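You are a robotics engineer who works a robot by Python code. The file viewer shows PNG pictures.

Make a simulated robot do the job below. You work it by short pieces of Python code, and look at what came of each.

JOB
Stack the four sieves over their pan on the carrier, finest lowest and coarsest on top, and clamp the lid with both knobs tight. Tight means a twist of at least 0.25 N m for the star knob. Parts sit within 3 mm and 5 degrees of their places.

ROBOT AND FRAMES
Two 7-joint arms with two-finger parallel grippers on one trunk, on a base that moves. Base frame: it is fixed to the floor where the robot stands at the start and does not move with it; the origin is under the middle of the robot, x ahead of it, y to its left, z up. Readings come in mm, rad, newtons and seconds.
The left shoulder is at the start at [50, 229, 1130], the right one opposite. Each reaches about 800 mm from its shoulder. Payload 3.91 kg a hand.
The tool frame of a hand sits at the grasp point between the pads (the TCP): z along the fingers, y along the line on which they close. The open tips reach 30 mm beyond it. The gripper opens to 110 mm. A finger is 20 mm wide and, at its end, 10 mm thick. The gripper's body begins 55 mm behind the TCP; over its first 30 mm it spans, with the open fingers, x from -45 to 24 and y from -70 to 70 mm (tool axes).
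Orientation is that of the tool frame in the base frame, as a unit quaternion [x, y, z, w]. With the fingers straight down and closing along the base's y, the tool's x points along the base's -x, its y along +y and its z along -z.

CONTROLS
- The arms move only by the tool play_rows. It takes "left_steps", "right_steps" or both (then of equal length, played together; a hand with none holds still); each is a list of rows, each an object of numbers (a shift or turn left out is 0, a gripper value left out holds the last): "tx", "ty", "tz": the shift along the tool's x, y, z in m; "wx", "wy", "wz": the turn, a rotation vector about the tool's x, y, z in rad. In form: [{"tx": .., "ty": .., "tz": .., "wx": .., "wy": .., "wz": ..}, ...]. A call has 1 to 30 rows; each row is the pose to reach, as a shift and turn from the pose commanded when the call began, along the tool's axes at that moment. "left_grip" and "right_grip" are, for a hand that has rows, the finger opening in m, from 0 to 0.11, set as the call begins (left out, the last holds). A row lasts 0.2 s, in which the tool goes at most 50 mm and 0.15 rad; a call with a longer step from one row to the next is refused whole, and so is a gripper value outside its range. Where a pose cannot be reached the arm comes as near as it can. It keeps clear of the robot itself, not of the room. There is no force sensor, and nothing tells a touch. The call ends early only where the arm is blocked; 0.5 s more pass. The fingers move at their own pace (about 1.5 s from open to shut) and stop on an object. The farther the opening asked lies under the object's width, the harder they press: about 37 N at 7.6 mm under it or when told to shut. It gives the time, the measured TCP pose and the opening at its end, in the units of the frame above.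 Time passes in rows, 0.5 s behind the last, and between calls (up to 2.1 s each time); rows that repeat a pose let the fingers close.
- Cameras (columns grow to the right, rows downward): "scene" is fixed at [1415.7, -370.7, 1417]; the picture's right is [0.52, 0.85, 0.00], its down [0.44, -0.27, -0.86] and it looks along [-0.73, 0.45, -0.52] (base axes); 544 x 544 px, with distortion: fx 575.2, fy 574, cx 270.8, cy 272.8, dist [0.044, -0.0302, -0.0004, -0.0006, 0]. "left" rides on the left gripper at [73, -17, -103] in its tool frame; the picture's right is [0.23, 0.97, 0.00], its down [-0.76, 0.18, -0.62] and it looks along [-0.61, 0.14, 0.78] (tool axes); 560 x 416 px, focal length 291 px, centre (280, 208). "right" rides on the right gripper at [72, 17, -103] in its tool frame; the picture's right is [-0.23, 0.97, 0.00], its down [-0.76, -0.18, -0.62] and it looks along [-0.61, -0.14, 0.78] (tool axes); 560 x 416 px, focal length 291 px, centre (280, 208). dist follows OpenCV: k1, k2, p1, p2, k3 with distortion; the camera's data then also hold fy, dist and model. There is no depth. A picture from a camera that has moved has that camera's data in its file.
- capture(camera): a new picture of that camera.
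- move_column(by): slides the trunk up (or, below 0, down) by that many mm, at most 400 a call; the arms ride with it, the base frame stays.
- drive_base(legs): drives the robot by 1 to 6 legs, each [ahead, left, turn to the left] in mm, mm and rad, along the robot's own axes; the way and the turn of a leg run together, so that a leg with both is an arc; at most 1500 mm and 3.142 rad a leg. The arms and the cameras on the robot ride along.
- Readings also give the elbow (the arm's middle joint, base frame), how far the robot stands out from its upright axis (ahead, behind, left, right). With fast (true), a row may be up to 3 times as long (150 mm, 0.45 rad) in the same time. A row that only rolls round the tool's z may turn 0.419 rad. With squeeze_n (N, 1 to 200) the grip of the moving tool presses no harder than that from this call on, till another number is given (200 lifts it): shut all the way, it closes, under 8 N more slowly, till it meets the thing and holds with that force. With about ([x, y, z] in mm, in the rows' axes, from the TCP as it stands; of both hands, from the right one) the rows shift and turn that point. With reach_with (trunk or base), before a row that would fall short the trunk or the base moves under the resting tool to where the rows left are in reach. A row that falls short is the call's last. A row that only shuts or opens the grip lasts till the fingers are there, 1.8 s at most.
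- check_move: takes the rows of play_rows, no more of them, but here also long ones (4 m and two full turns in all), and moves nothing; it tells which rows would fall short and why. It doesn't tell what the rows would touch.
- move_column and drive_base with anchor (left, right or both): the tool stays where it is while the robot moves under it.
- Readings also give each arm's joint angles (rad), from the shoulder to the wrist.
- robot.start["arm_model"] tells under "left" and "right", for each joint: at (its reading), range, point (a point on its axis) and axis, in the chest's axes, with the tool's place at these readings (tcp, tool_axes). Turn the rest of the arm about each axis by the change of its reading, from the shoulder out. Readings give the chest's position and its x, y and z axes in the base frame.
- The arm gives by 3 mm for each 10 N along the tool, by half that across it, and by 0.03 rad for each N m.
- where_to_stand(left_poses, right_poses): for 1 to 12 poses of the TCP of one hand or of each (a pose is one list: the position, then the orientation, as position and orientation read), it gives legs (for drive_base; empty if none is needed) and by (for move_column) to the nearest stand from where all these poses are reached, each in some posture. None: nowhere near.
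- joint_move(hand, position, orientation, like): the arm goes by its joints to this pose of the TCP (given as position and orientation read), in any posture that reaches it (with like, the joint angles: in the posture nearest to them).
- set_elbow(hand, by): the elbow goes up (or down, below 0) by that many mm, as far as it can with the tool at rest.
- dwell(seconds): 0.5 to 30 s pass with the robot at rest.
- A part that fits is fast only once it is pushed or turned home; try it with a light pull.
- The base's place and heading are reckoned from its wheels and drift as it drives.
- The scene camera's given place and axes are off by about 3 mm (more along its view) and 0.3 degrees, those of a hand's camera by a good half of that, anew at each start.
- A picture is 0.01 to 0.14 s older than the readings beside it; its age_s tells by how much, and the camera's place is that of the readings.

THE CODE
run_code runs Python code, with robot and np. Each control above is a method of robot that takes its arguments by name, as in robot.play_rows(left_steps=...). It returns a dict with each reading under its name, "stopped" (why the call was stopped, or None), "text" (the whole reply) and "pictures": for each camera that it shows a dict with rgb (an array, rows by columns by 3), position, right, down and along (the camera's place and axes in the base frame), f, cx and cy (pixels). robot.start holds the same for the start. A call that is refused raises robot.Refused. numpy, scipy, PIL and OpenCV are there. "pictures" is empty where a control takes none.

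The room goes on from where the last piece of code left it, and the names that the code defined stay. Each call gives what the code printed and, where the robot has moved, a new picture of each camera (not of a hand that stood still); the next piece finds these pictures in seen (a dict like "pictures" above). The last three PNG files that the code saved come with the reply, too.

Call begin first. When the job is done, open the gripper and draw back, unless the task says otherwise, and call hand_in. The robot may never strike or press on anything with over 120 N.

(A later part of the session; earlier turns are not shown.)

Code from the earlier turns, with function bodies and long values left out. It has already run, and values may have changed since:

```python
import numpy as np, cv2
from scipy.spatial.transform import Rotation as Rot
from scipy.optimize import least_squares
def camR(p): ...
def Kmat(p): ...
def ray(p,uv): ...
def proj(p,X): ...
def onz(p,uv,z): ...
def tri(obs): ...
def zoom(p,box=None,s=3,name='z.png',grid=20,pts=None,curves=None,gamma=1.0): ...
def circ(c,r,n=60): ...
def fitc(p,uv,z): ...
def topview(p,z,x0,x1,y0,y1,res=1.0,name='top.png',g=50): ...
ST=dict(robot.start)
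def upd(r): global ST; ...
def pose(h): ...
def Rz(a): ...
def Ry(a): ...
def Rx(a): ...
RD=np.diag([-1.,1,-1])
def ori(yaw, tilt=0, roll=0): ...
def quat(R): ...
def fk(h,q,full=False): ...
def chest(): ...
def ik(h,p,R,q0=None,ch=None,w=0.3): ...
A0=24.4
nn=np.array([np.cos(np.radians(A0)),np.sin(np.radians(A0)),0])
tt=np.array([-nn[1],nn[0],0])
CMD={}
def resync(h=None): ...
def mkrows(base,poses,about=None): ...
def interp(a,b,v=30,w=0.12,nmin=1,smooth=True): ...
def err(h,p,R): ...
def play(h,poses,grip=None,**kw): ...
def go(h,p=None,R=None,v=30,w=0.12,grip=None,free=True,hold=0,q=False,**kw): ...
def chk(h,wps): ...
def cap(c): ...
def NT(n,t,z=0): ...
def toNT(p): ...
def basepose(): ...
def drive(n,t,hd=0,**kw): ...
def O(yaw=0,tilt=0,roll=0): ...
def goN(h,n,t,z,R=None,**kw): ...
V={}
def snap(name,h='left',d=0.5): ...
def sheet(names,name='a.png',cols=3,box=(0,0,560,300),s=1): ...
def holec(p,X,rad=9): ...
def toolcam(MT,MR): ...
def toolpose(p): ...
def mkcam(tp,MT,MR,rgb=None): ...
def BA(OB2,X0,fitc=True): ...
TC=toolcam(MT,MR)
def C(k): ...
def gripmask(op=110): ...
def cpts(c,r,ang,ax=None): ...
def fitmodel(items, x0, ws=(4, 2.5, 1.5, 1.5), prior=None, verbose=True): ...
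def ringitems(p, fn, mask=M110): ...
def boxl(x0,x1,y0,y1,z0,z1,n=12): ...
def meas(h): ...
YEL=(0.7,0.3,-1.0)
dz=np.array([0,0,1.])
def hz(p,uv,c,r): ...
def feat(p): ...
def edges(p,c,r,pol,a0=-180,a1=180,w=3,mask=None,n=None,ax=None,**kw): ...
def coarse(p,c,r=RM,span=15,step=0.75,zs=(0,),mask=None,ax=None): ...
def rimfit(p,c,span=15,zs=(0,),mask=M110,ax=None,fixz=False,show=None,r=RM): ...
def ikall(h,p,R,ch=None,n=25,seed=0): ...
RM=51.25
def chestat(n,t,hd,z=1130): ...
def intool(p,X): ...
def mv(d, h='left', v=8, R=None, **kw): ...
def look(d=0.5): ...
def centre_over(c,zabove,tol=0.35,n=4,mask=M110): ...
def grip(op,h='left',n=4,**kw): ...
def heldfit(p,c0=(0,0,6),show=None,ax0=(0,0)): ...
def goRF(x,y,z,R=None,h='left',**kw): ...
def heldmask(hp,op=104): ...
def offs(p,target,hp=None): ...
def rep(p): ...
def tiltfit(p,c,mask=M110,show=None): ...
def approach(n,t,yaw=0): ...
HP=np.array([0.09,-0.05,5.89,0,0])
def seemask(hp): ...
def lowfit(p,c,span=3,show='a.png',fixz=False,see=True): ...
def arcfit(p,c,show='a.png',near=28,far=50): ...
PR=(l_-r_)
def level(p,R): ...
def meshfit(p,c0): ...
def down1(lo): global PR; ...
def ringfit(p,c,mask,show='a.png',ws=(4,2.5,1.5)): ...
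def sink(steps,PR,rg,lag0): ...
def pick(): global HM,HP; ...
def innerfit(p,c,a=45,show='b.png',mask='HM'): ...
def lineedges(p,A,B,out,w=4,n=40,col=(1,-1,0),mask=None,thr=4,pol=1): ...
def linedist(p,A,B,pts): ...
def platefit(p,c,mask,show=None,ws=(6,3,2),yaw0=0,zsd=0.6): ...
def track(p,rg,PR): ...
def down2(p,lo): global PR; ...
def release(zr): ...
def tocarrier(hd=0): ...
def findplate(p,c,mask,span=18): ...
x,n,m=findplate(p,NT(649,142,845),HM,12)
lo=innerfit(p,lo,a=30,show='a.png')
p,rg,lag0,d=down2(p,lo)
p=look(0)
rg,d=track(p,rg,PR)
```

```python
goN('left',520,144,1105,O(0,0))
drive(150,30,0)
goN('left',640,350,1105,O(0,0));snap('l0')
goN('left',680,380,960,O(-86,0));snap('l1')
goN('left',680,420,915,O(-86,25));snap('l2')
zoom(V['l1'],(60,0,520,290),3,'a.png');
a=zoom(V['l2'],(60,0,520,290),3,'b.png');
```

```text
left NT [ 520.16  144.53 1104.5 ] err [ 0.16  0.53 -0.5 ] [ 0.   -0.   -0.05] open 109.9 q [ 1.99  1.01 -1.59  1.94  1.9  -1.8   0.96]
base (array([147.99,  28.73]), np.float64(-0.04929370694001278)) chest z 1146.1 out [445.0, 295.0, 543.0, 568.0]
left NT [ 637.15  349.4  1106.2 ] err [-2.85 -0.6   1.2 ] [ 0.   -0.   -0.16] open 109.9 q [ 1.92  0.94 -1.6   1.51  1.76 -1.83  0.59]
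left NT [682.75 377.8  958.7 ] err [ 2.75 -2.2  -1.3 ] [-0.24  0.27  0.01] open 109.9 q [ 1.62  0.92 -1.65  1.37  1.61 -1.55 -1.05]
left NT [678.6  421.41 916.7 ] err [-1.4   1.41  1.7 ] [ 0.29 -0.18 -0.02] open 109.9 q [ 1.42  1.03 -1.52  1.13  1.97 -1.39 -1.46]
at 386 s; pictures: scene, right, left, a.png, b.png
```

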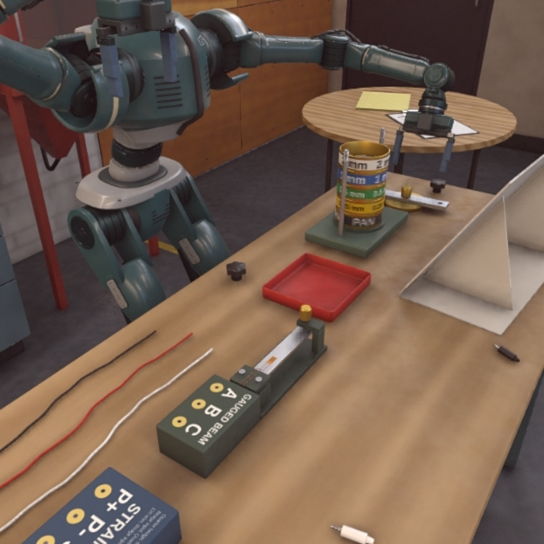

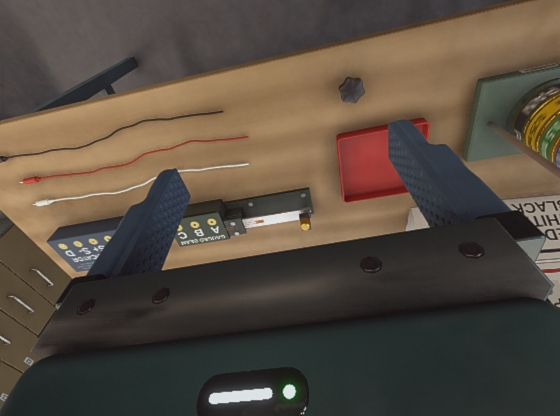

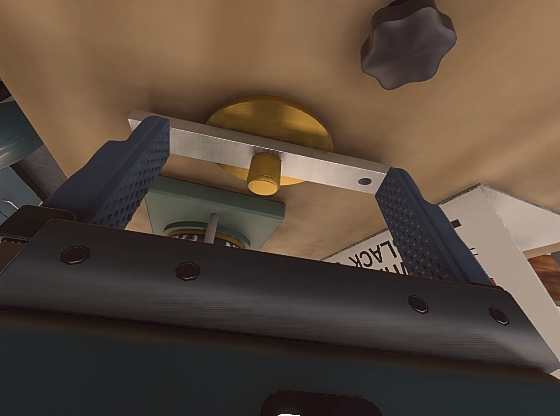

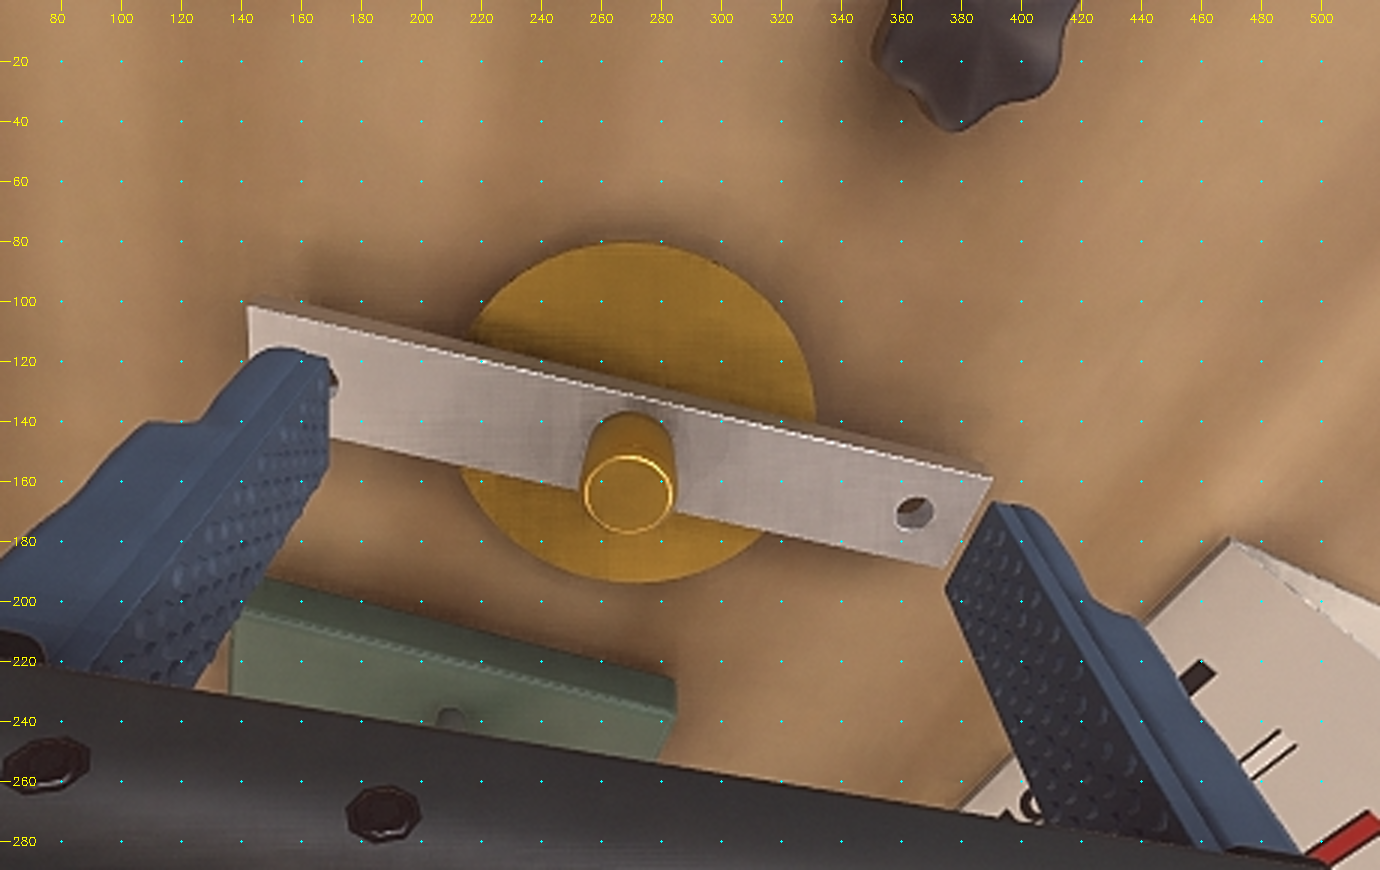

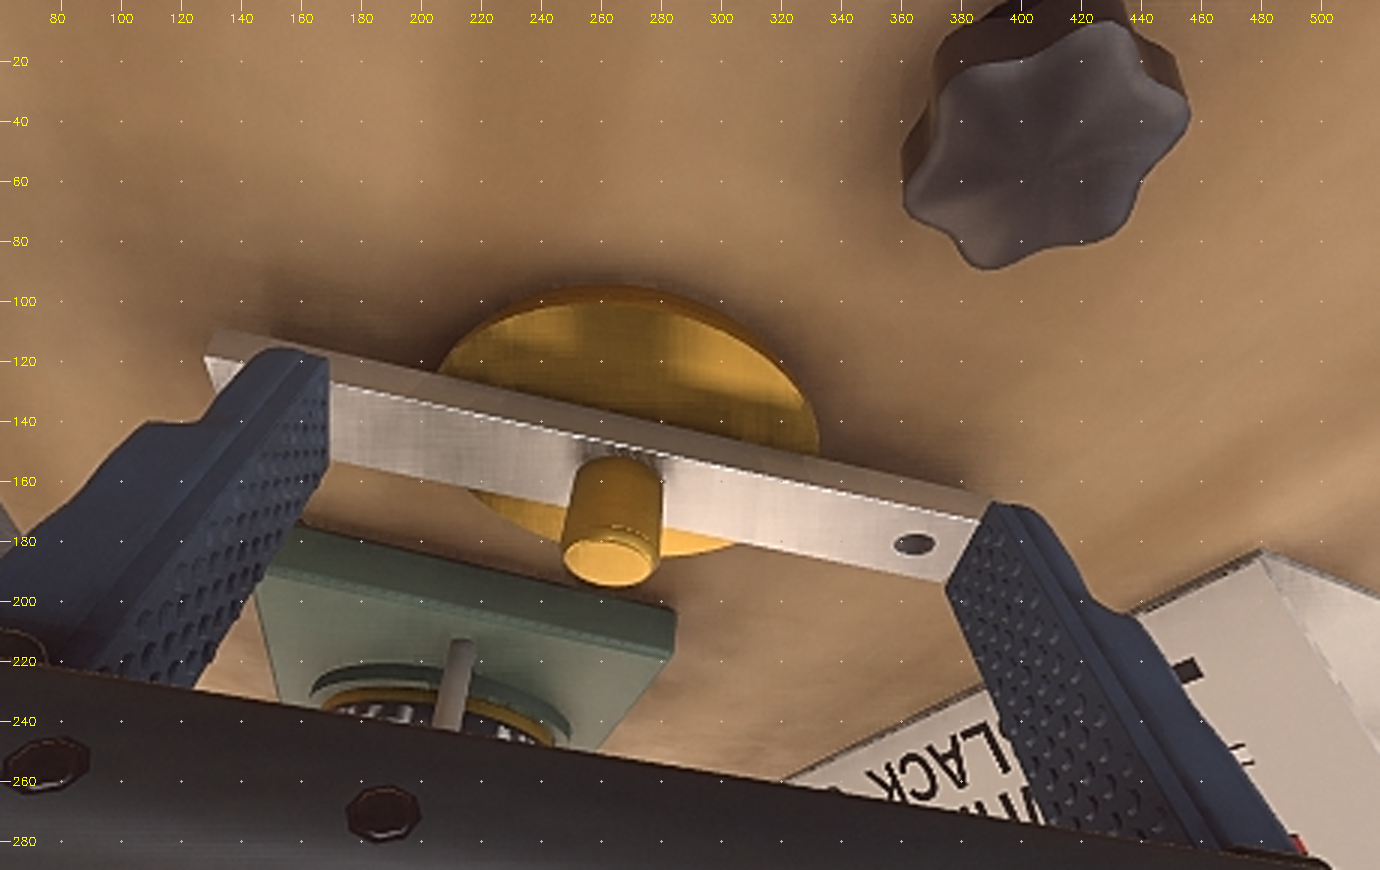

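```python
a,b,c0=C('l1'),C('l2'),C('l0')
Hf,res=tri([(a,(364.2,170.5)),(b,(364.2,181))]);print('far hole',toNT(Hf),res)
Ht,res=tri([(a,(269,164)),(b,(263,187))]);print('handle top',toNT(Ht),res)
x,E=fitmodel([(q,lambda x:(x[:3],x[3]),dict(pol=1)) for q in(a,b)],[*Hf,5.5]);print('hole',toNT(x[:3]),x[3]);Hf=x[:3];RH=x[3]
hb=[holec(c0,Hf+d_) for d_ in(0,-169.5*nn-13*tt)];print([toNT(onz(c0,h[0],Hf[2])) if h else None for h in hb])
x,E=fitmodel([(a,lambda x:(x[:3],x[3]),dict(pol=-1,col=YEL,a0=-60,a1=60)),(a,lambda x:(x[:3],x[3]),dict(pol=-1,col=YEL,a0=130,a1=230)),(c0,lambda x:(x[:3],x[3]),dict(pol=-1,col=YEL,a0=30,a1=150)),(c0,lambda x:(x[:3],x[3]),dict(pol=-1,col=YEL,a0=210,a1=330)),(b,lambda x:(x[:3],x[3]),dict(pol=-1,col=YEL,a0=130,a1=230)),(b,lambda x:(x[:3],x[3]),dict(pol=-1,a0=-60,a1=60))],[*Ht[:2],831,52.2],ws=(6,4,2,1.5));print('disc',toNT(x[:3]),x[3]);DC=x.copy()
x,E=fitmodel([(a,lambda x:(x[:3],x[3]),dict(pol='r')),(b,lambda x:(x[:3],x[3]),dict(pol=-1,a0=-80,a1=80))],[*Ht,10]);print('handle top ring',toNT(x[:3]),x[3]);HT=x.copy()
print('bar corners',[toNT(v) for v in onz(a,[(142,101.5),(390.3,158.8),(374.3,188.8)],Hf[2])])
print('bar lower edge',[toNT(onz(b,(133,108),z)) for z in(830,832,834)],toNT(onz(b,(127.5,118),Hf[2])))
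cur=[proj(b,circ(np.r_[HT[:2],z],r,40)) for z,r in((Hf[2],10),(HT[2]-3,12),(HT[2],HT[3]))]+[proj(b,circ(DC[:3],DC[3],90))]
zoom(b,(195,85,345,205),9,'a.png',grid=10,curves=cur,gamma=0.7);
zoom(V['c2'],(350,160,510,270),8,'b.png',grid=10,gamma=0.7);
```

```text
far hole [770.55 342.08 840.27] [[-0.2, -0.0], [0.2, 0.0]]
handle top [685.03 337.31 865.63] [[-0.1, -0.0], [0.1, 0.0]]
  fit n [120, 120] med res 0.13
hole [770.91 341.96 840.16] 5.393386941591766
[array([770.5 , 344.01, 840.16]), array([599.48, 333.52, 840.16])]
  fit n [17, 33, 40, 40, 21, 34] med res 0.15
disc [684.35 338.61 832.13] 52.33342015540546
  fit n [116, 35] med res 0.09
handle top ring [685.1  337.33 866.81] 10.885454652944379
bar corners [array([581.57, 346.06, 840.16]), array([786.71, 359.33, 840.16]), array([788.99, 327.16, 840.16])]
bar lower edge [array([581.34, 345.86, 830.  ]), array([582.3 , 348.27, 832.  ]), array([583.26, 350.69, 834.  ])] [580.77 346.1  840.16]
at 386 s; pictures: a.png, b.png
```

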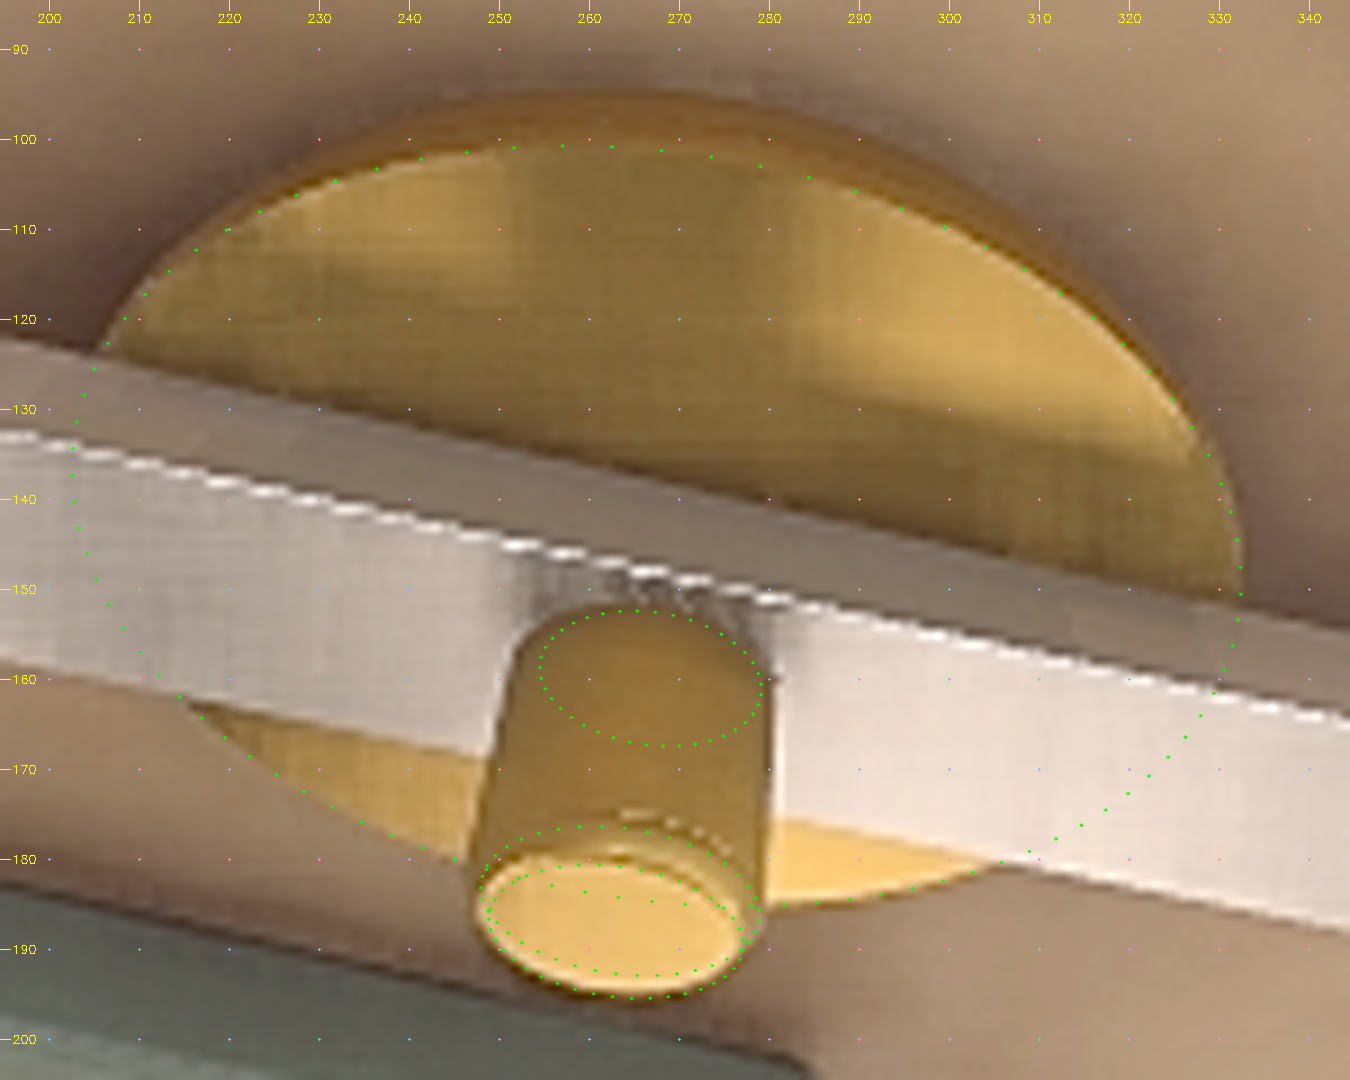

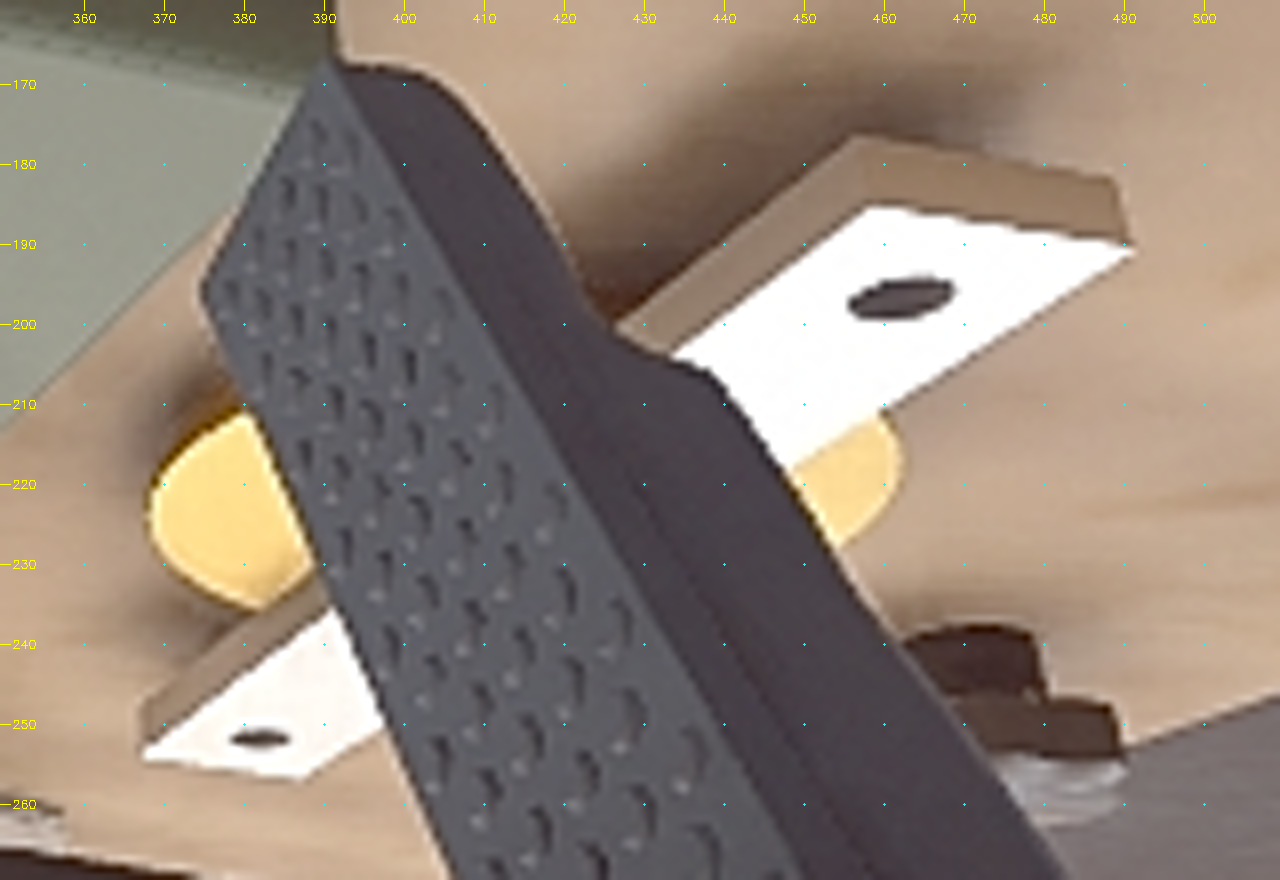

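```python
def lidpose(x):
    R=Rot.from_rotvec(np.radians(x[3:6])).as_matrix();return x[:3],R
def lidfit(p,c,R0,mask=None,show='a.png',ws=(5,3,2,1.5),free=True):
    # c: middle of the bar's top; R0 columns: across, along the bar, up
    fr=lambda x:R0@Rot.from_rotvec(np.radians(x[3:6])).as_matrix()
    it=[(p,lambda x,s=s:(x[:3]+fr(x)[:,1]*85*s,5.45,fr(x)),dict(pol=1,n=40,mask=mask)) for s in(1,-1)]
    it.append((p,lambda x:(x[:3]-fr(x)[:,2]*9.5,52.3,fr(x)),dict(pol=-1,col=YEL,a0=-55,a1=55,mask=mask)))
    x,E=fitmodel(it,[*c,0,0,0],ws=ws,prior=lambda x:x[3:5]*(0.1 if free else 30))
    if show: zoom(p,(40,0,520,240),3,show,curves=[e[:,1:3] for e in E])
    return x[:3],fr(x)
def yawof(R): v=R[:,1];return np.degrees(np.arctan2(v[1],v[0]))-90-A0
goN('left',684,360,940,O(-86.3,0),grip=46,hold=4);p=look()
LC,LR=lidfit(p,NT(685,337.5,841),Rz(A0-86.3),free=False);print(toNT(LC),yawof(LR),intool(p,LC))
```

```text
left NT [684.34 360.49 939.9 ] err [ 0.34  0.49 -0.1 ] [-0.31 -0.08  0.05] open 46.2 q [ 1.58  0.88 -1.67  1.37  1.6  -1.48 -1.02]
  fit n [40, 40, 36] med res 0.09
[684.58 338.56 842.55] -86.49332582561077 [-21.85  -1.73  96.81]
at 389 s; pictures: scene, left, a.png
```

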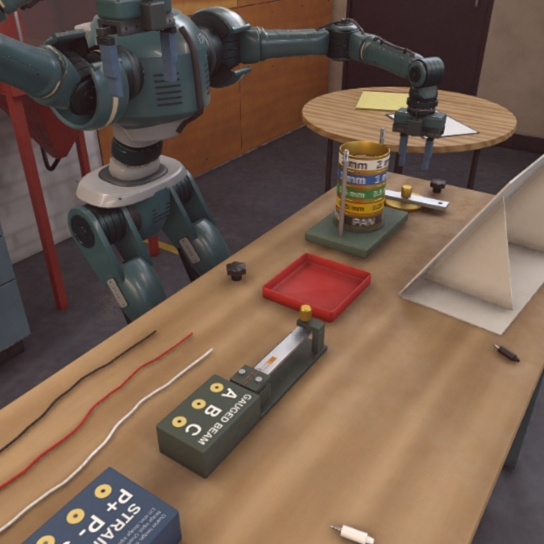

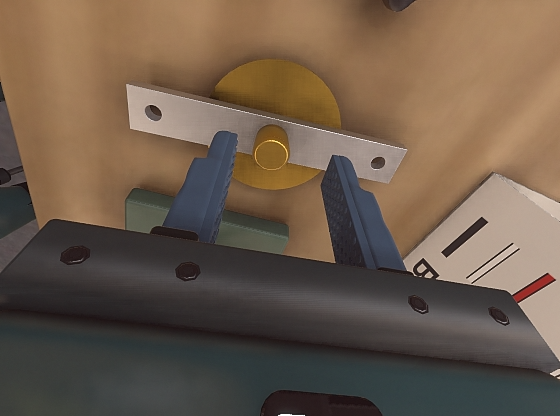

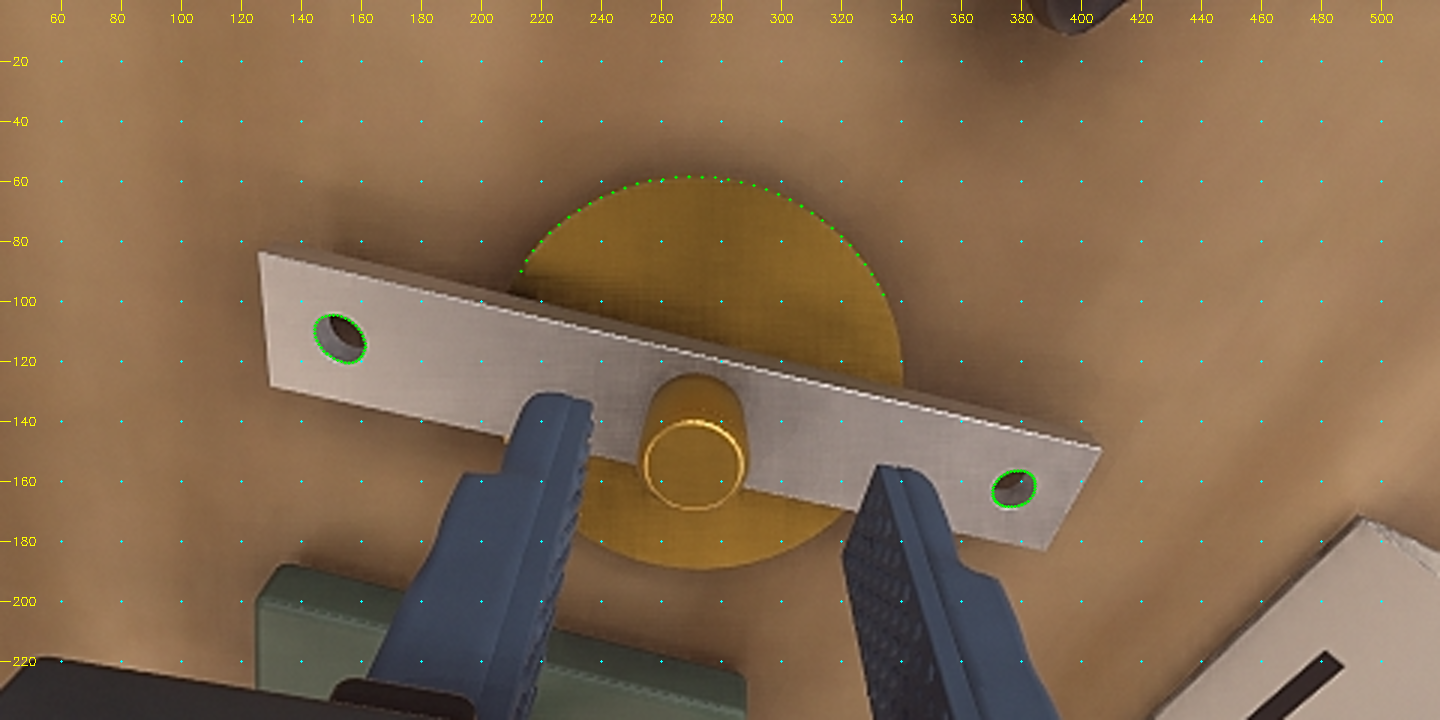

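```python
RL=O(yawof(LR),0)
mv(LC+dz*60-p['tp'][0],R=level(p,RL),v=10,hold=1);p=look();LC,LR=lidfit(p,LC,LR,free=False);print(toNT(LC),intool(p,LC))
mv(LC+dz*32.5-p['tp'][0],R=level(p,RL),v=5,hold=1);p=look();LC,LR=lidfit(p,LC,LR,free=False);print(toNT(LC),intool(p,LC),np.degrees(Rot.from_matrix(p['tp'][1]@RL.T).as_rotvec()))
```

```text
fit n [40, 40, 35] med res 0.19
[685.6  338.11 842.43] [ 0.3   0.17 60.38]
  fit n [40, 40, 35] med res 0.24
[684.29 338.08 842.69] [-0.35 -0.25 32.8 ] [ 0.05 -0.11 -0.37]
at 393 s; pictures: scene, left, a.png
```

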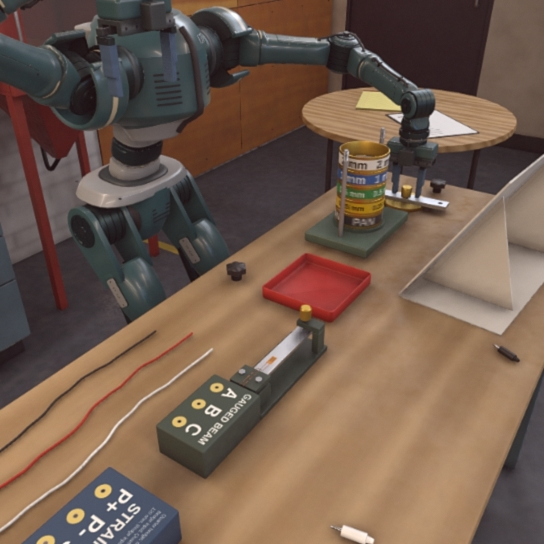

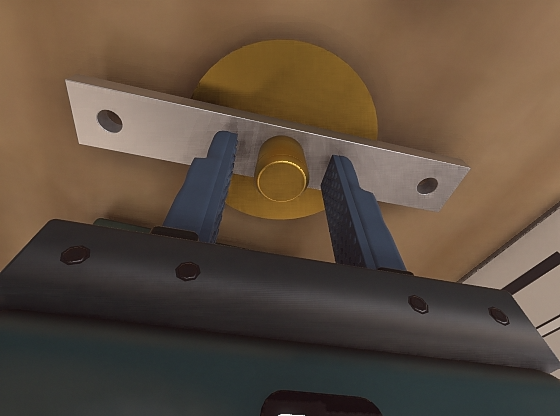

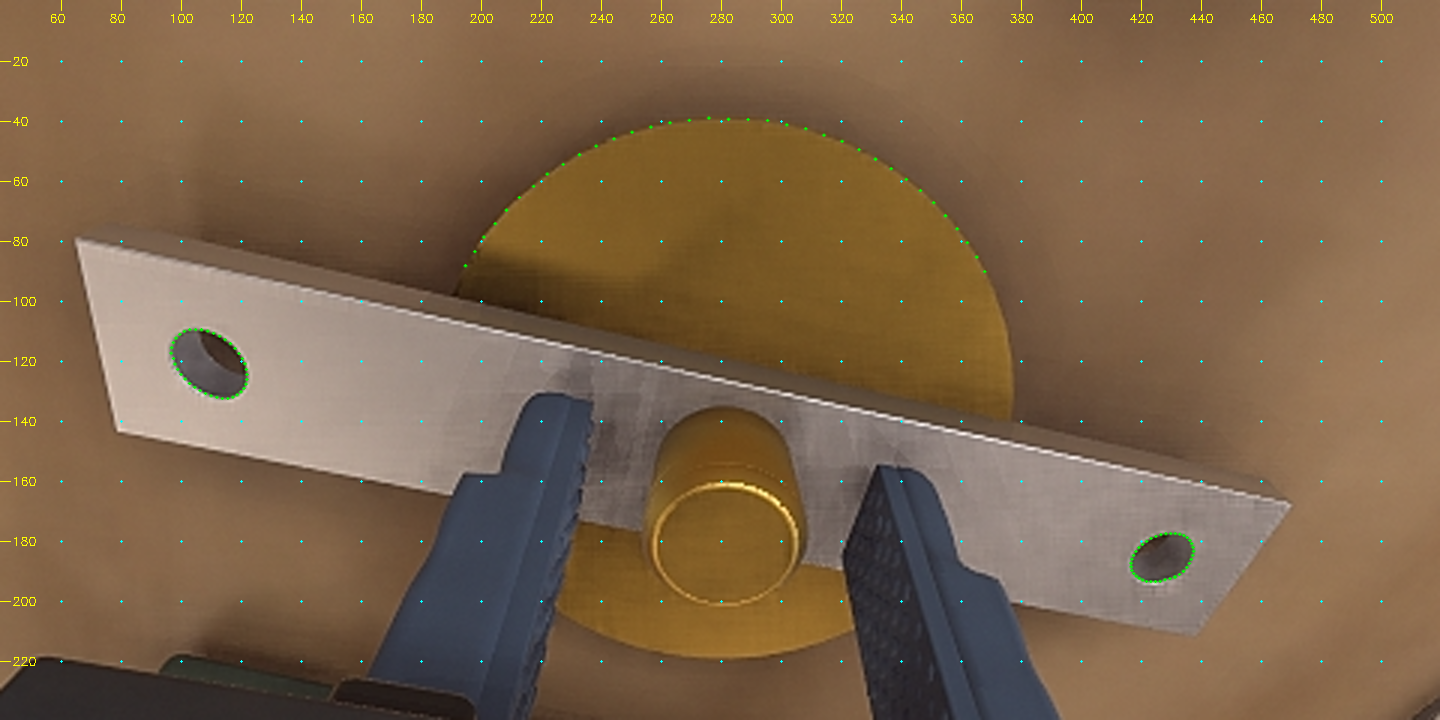

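```python
def lidheld(p,c=(0,0,32.5),show='a.png'):
    q=dict(TC);q['rgb']=p['rgb'];c,R=lidfit(q,np.array(c,float),RD,show=show)
    print('  lid in tool',c,np.degrees(Rot.from_matrix(R@RD.T).as_rotvec()));return c,R
lidheld(p)
grip(0,n=6);p=look();lc,lR=lidheld(p)
mv([0,0,25],v=5);p=look();lc,lR=lidheld(p,lc)
mv([0,0,215],v=25);p=look();lc,lR=lidheld(p,lc);print(ST['left_opening'],toNT(pose('left')[0]))
```

```text
fit n [40, 40, 35] med res 0.18
  lid in tool [-0.13 -0.26 32.57] [ 0.12 -2.13 -0.35]
opening 25.1
  fit n [40, 40, 36] med res 0.15
  lid in tool [-0.33 -0.03 32.7 ] [-0.04 -2.52 -0.32]
  fit n [40, 40, 34] med res 0.16
  lid in tool [-0.28 -0.02 32.64] [-0.02 -2.82 -0.27]
  fit n [33, 40, 33] med res 0.18
  lid in tool [-0.39  0.01 32.72] [-0.05 -2.69 -0.32]
25.1 [ 685.8   339.74 1113.7 ]
at 401 s; pictures: scene, left, a.png
```

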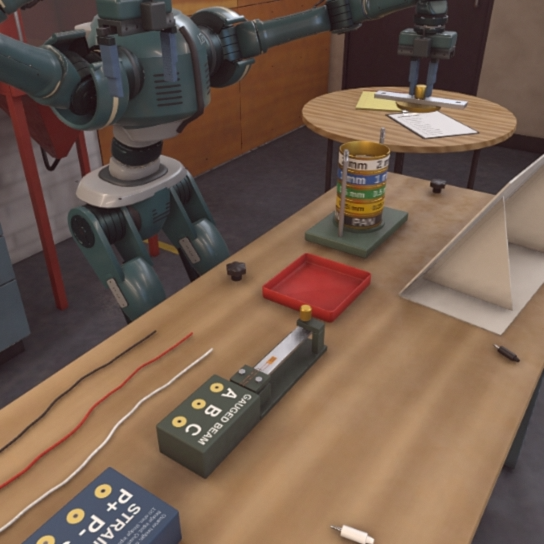

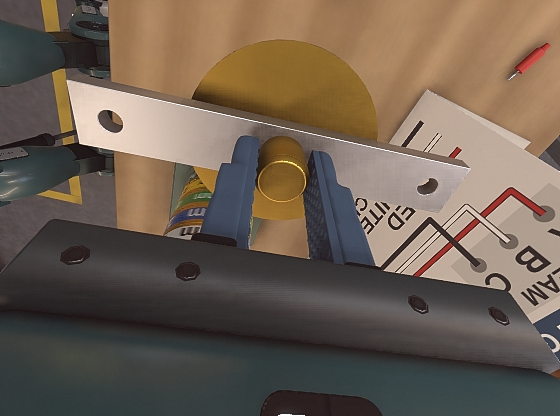

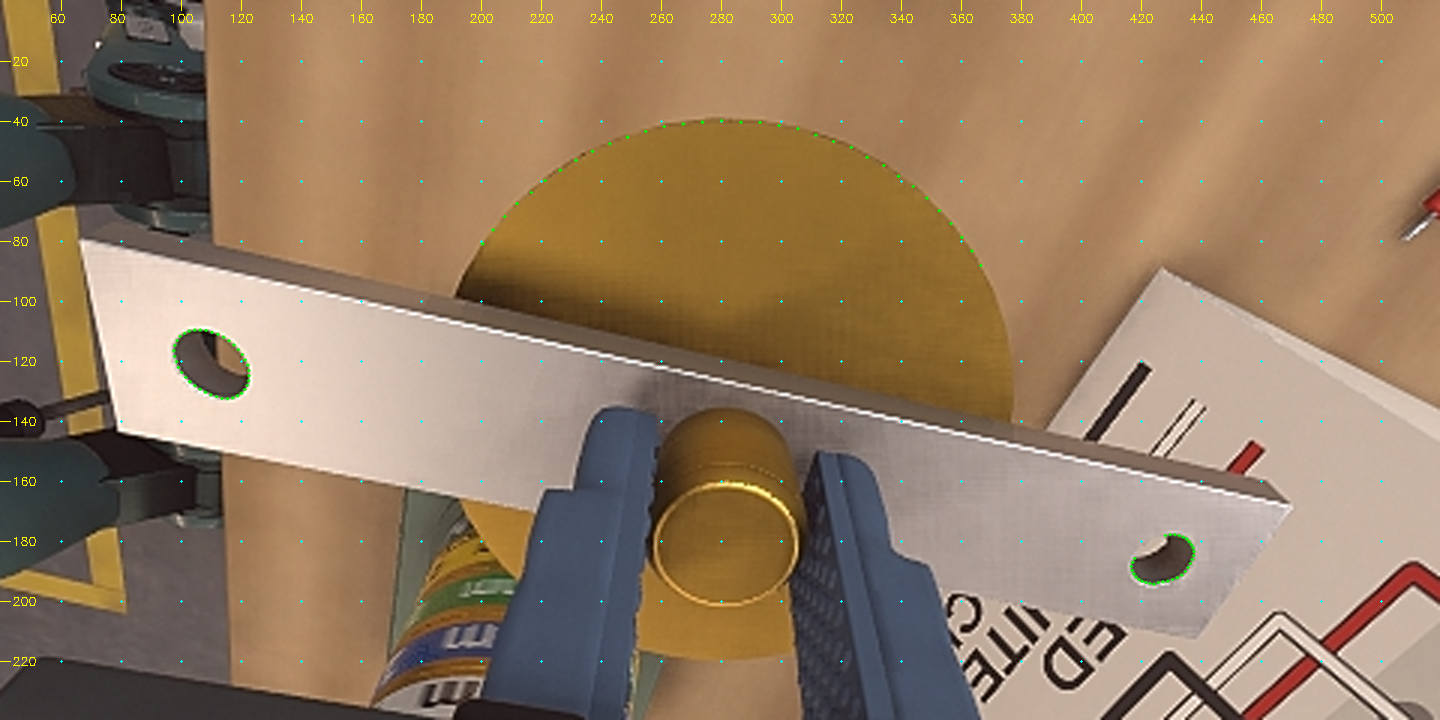

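```python
LH=np.array([-0.35,0,32.7]);LHR=Rot.from_rotvec(np.radians([0,0,-0.3])).as_matrix()
goN('left',660,330,1130,O(-0.8,0),w=0.1)
goN('left',660,143,1130,O(-0.8,0),v=20);p=look();lc,lR=lidheld(p,lc)
zoom(p,(100,0,460,220),4,'b.png',grid=10);
```

```text
left NT [ 659.6   328.45 1130.6 ] err [-0.4  -1.55  0.6 ] [ 0.02 -0.11  0.05] open 25.1 q [ 1.96  0.83 -1.62  1.39  1.79 -1.84  0.57]
left NT [ 659.33  143.88 1129.7 ] err [-0.67  0.88 -0.3 ] [ 0.    0.   -0.06] open 25.1 q [ 1.93  0.44 -1.58  1.35  1.86 -1.77  0.93]
  fit n [40, 40, 33] med res 0.16
  lid in tool [-0.32 -0.09 32.57] [-0.12 -2.44 -0.34]
at 408 s; pictures: scene, left, a.png, b.png
```

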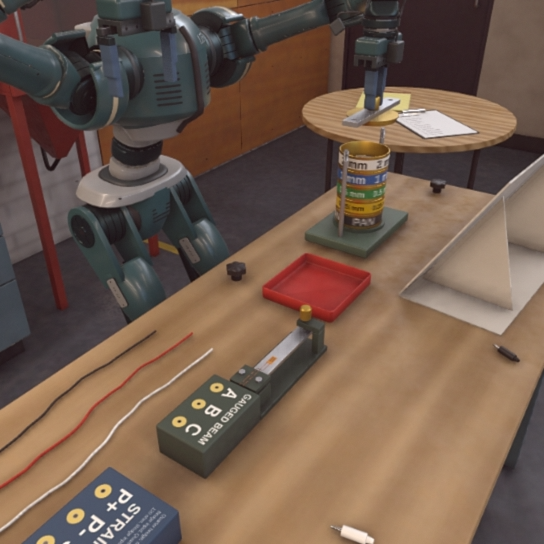

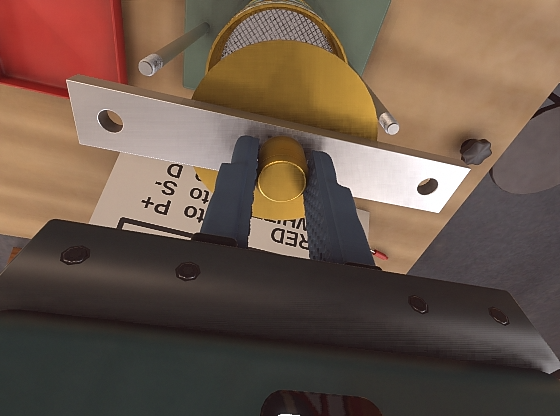

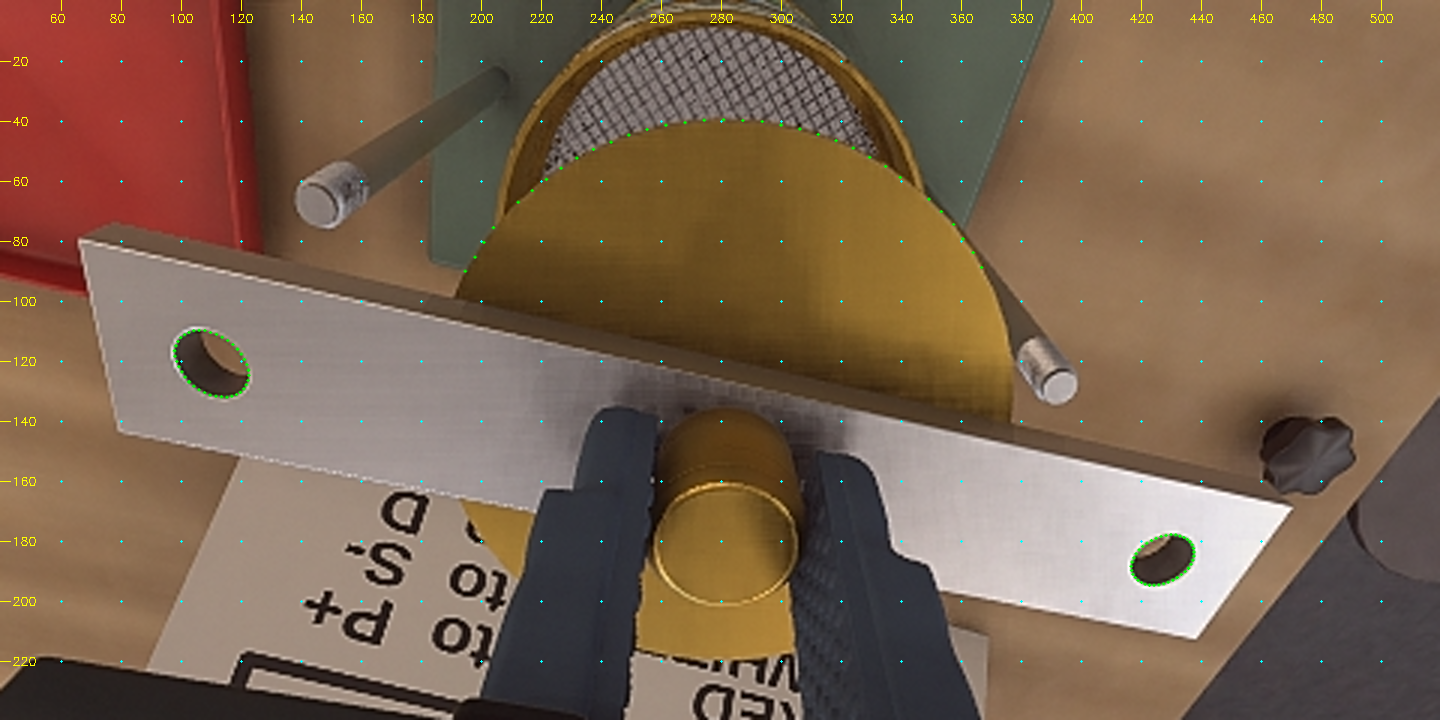

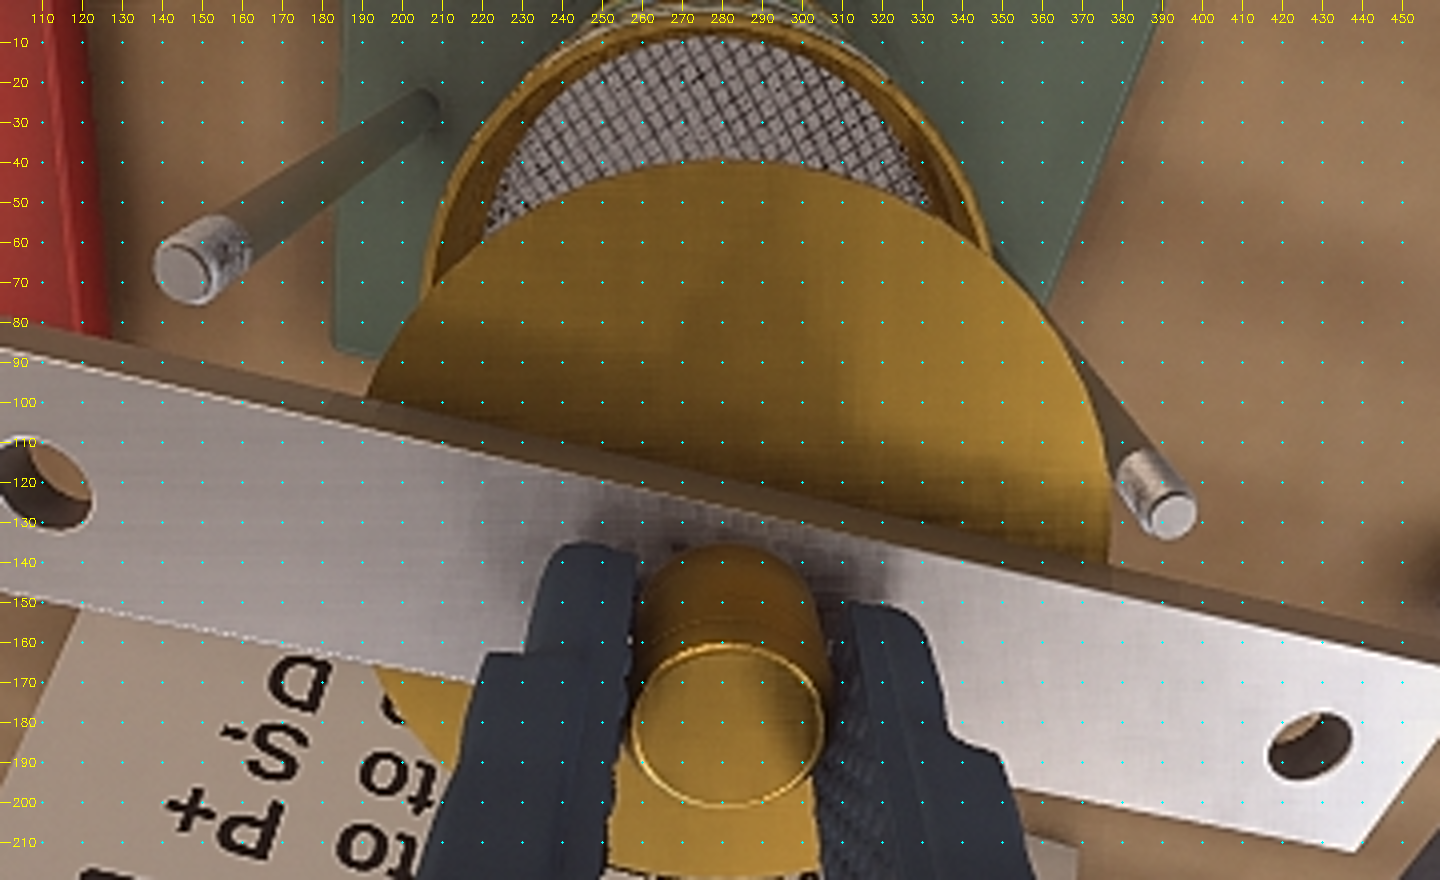

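```python
def rodsfrom(p,uv):
    a,b=onz(p,uv,1037);k=170/np.linalg.norm(a-b);a,b=[p['position']+(x-p['position'])*k for x in(a,b)]
    v=b-a;return (a+b)/2,np.degrees(np.arctan2(v[1],v[0]))-90-A0
RC,RY=rodsfrom(p,[(145.0,67.2),(392.7,128.2)]);print(toNT(RC),RY)
def lidmask():
    a=np.radians(np.arange(0,360,5));m=gripmask(25).copy()
    for P in(np.vstack([cpts(LH+dz*h,52.6,a) for h in(9,13)]),np.array([LH+[x,y,z] for x in(-16.5,16.5) for y in(-104,104) for z in(0,10)])):
        m2=np.ones_like(m);cv2.fillConvexPoly(m2,np.round(cv2.convexHull(proj(TC,P).astype(np.float32))).astype(np.int32),0);m*=cv2.erode(m2,np.ones((5,5)))
    return m
LM=lidmask()
top=rimfit(p,np.r_[RC[:2],1014.6],span=3,mask=LM,fixz=True,r=RM);print('top rim - rods',toNT(top-RC))
def sil(p,c,r,z0,z1):
    d=(c-p['position'])*[1,1,0];D=np.linalg.norm(d);d/=D;e=np.array([-d[1],d[0],0]);out=[]
    for s in(1,-1):
        nv=s*e*np.sqrt(1-(r/D)**2)-d*r/D;q=c+nv*r;out.append((np.r_[q[:2],z0],np.r_[q[:2],z1],nv))
    return out
def rodfit(p,c,yaw,mask,r=None,show='a.png',ws=(4,2.5,2),z=(900,1015),ysd=0.03):
    def lines(x): return [l for s in(1,-1) for l in sil(p,np.r_[x[:2],0]+s*85*(Rz(x[2])@tt),x[3],*z)]
    x=np.r_[c[:2],yaw,r or 4.0]
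    for w in ws:
        E=[lineedges(p,*l,w=w,mask=mask,col=(1,0,0),thr=8,n=60) for l in lines(x)]
        rr=least_squares(lambda x:np.r_[np.concatenate([linedist(p,l[0],l[1],e) for l,e in zip(lines(x),E)]),(x[2]-yaw)/ysd,(x[3]-(r or 4))*(100 if r else 0.1)],x,loss='soft_l1',f_scale=0.3);x=rr.x
    if show: zoom(p,(40,0,520,240),3,show,curves=E)
    return x,[len(e) for e in E],np.median(np.abs(rr.fun))
x,n,m=rodfit(p,RC,RY,LM);print(toNT(np.r_[x[:2],0]),x[2:],n,m)
```

```text
[ 651.88  139.56 1036.04] -1.1432513005235663
  fit n [43] med res 0.26
top rim - rods [ -0.2   -0.01 -21.44]
[652.16 139.77   0.  ] [-1.14  4.65] [22, 0, 29, 40] 0.039009315721339095
at 408 s; pictures: a.png
```

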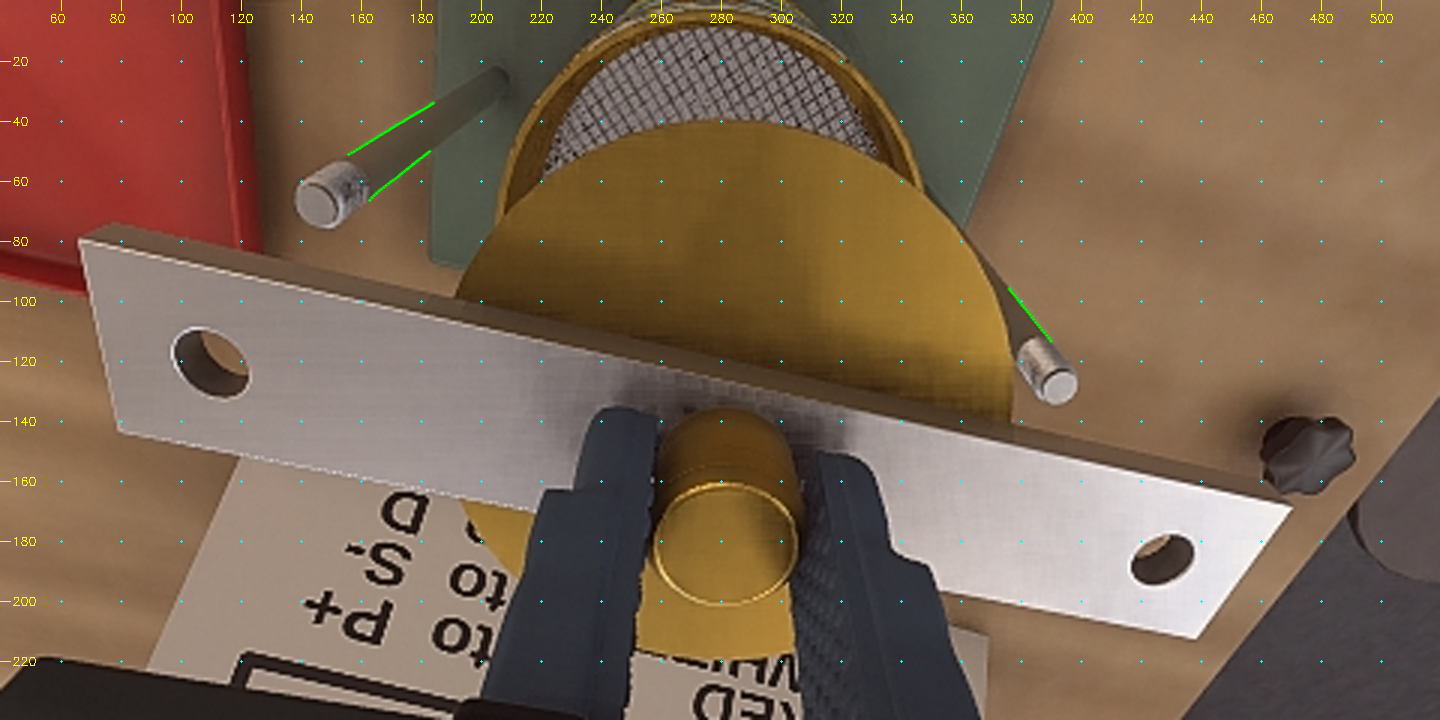

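```python
def lidnow(p): a,R=p['tp'];return a+R@LH,R@LHR@RD
def lidoff(p,show='a.png'):
    global RC
    x,n,m=rodfit(p,RC,RY,LM,r=4.68,show=show);RC=np.r_[x[:2],1036.6];c,R=lidnow(p);cb=c-R[:,2]*10
    d=RC-cb;e=np.degrees(Rot.from_matrix(Rz(A0+RY)@R.T).as_rotvec())
    print('  rods-holes',toNT(d),'rot to go',toNT(e),n,round(m,2),'z',round(p['tp'][0][2],1),'lag',round(p['tp'][0][2]-CMD['left'][0][2],1));return d,e
def rotc(e): return Rot.from_rotvec(np.radians(e)).as_matrix()@CMD['left'][1]
d,e=lidoff(p);mv([d[0],d[1],0],R=rotc(e),v=4,hold=1)
p=look();d,e=lidoff(p);zoom(p,(100,30,460,160),4,'b.png',grid=10,pts=proj(p,[RC+s*85*(Rz(RY)@tt) for s in(1,-1)]))
mv([d[0],d[1],d[2]+18],R=rotc(e),v=8,hold=1)
p=look();d,e=lidoff(p)
mv([d[0],d[1],d[2]+5],R=rotc(e),v=4,hold=1)
p=look();d,e=lidoff(p)
```

```text
rods-holes [ -7.95  -4.62 -50.78] rot to go [ 0.21  0.15 -0.62] [22, 0, 28, 40] 0.04 z 1130.1 lag 0.1
  rods-holes [ -0.47   0.72 -51.13] rot to go [-0.24 -0.19 -0.1 ] [18, 0, 19, 37] 0.05 z 1130.4 lag 0.4
  rods-holes [ -0.95  -0.83 -18.27] rot to go [ 0.07  0.02 -0.14] [34, 5, 46, 40] 0.04 z 1097.6 lag 0.7
  rods-holes [ 0.35  0.67 -4.34] rot to go [ 0.17  0.06 -0.16] [36, 5, 37, 40] 0.04 z 1083.6 lag 0.0
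at 414 s; pictures: scene, left, b.png, a.png
```

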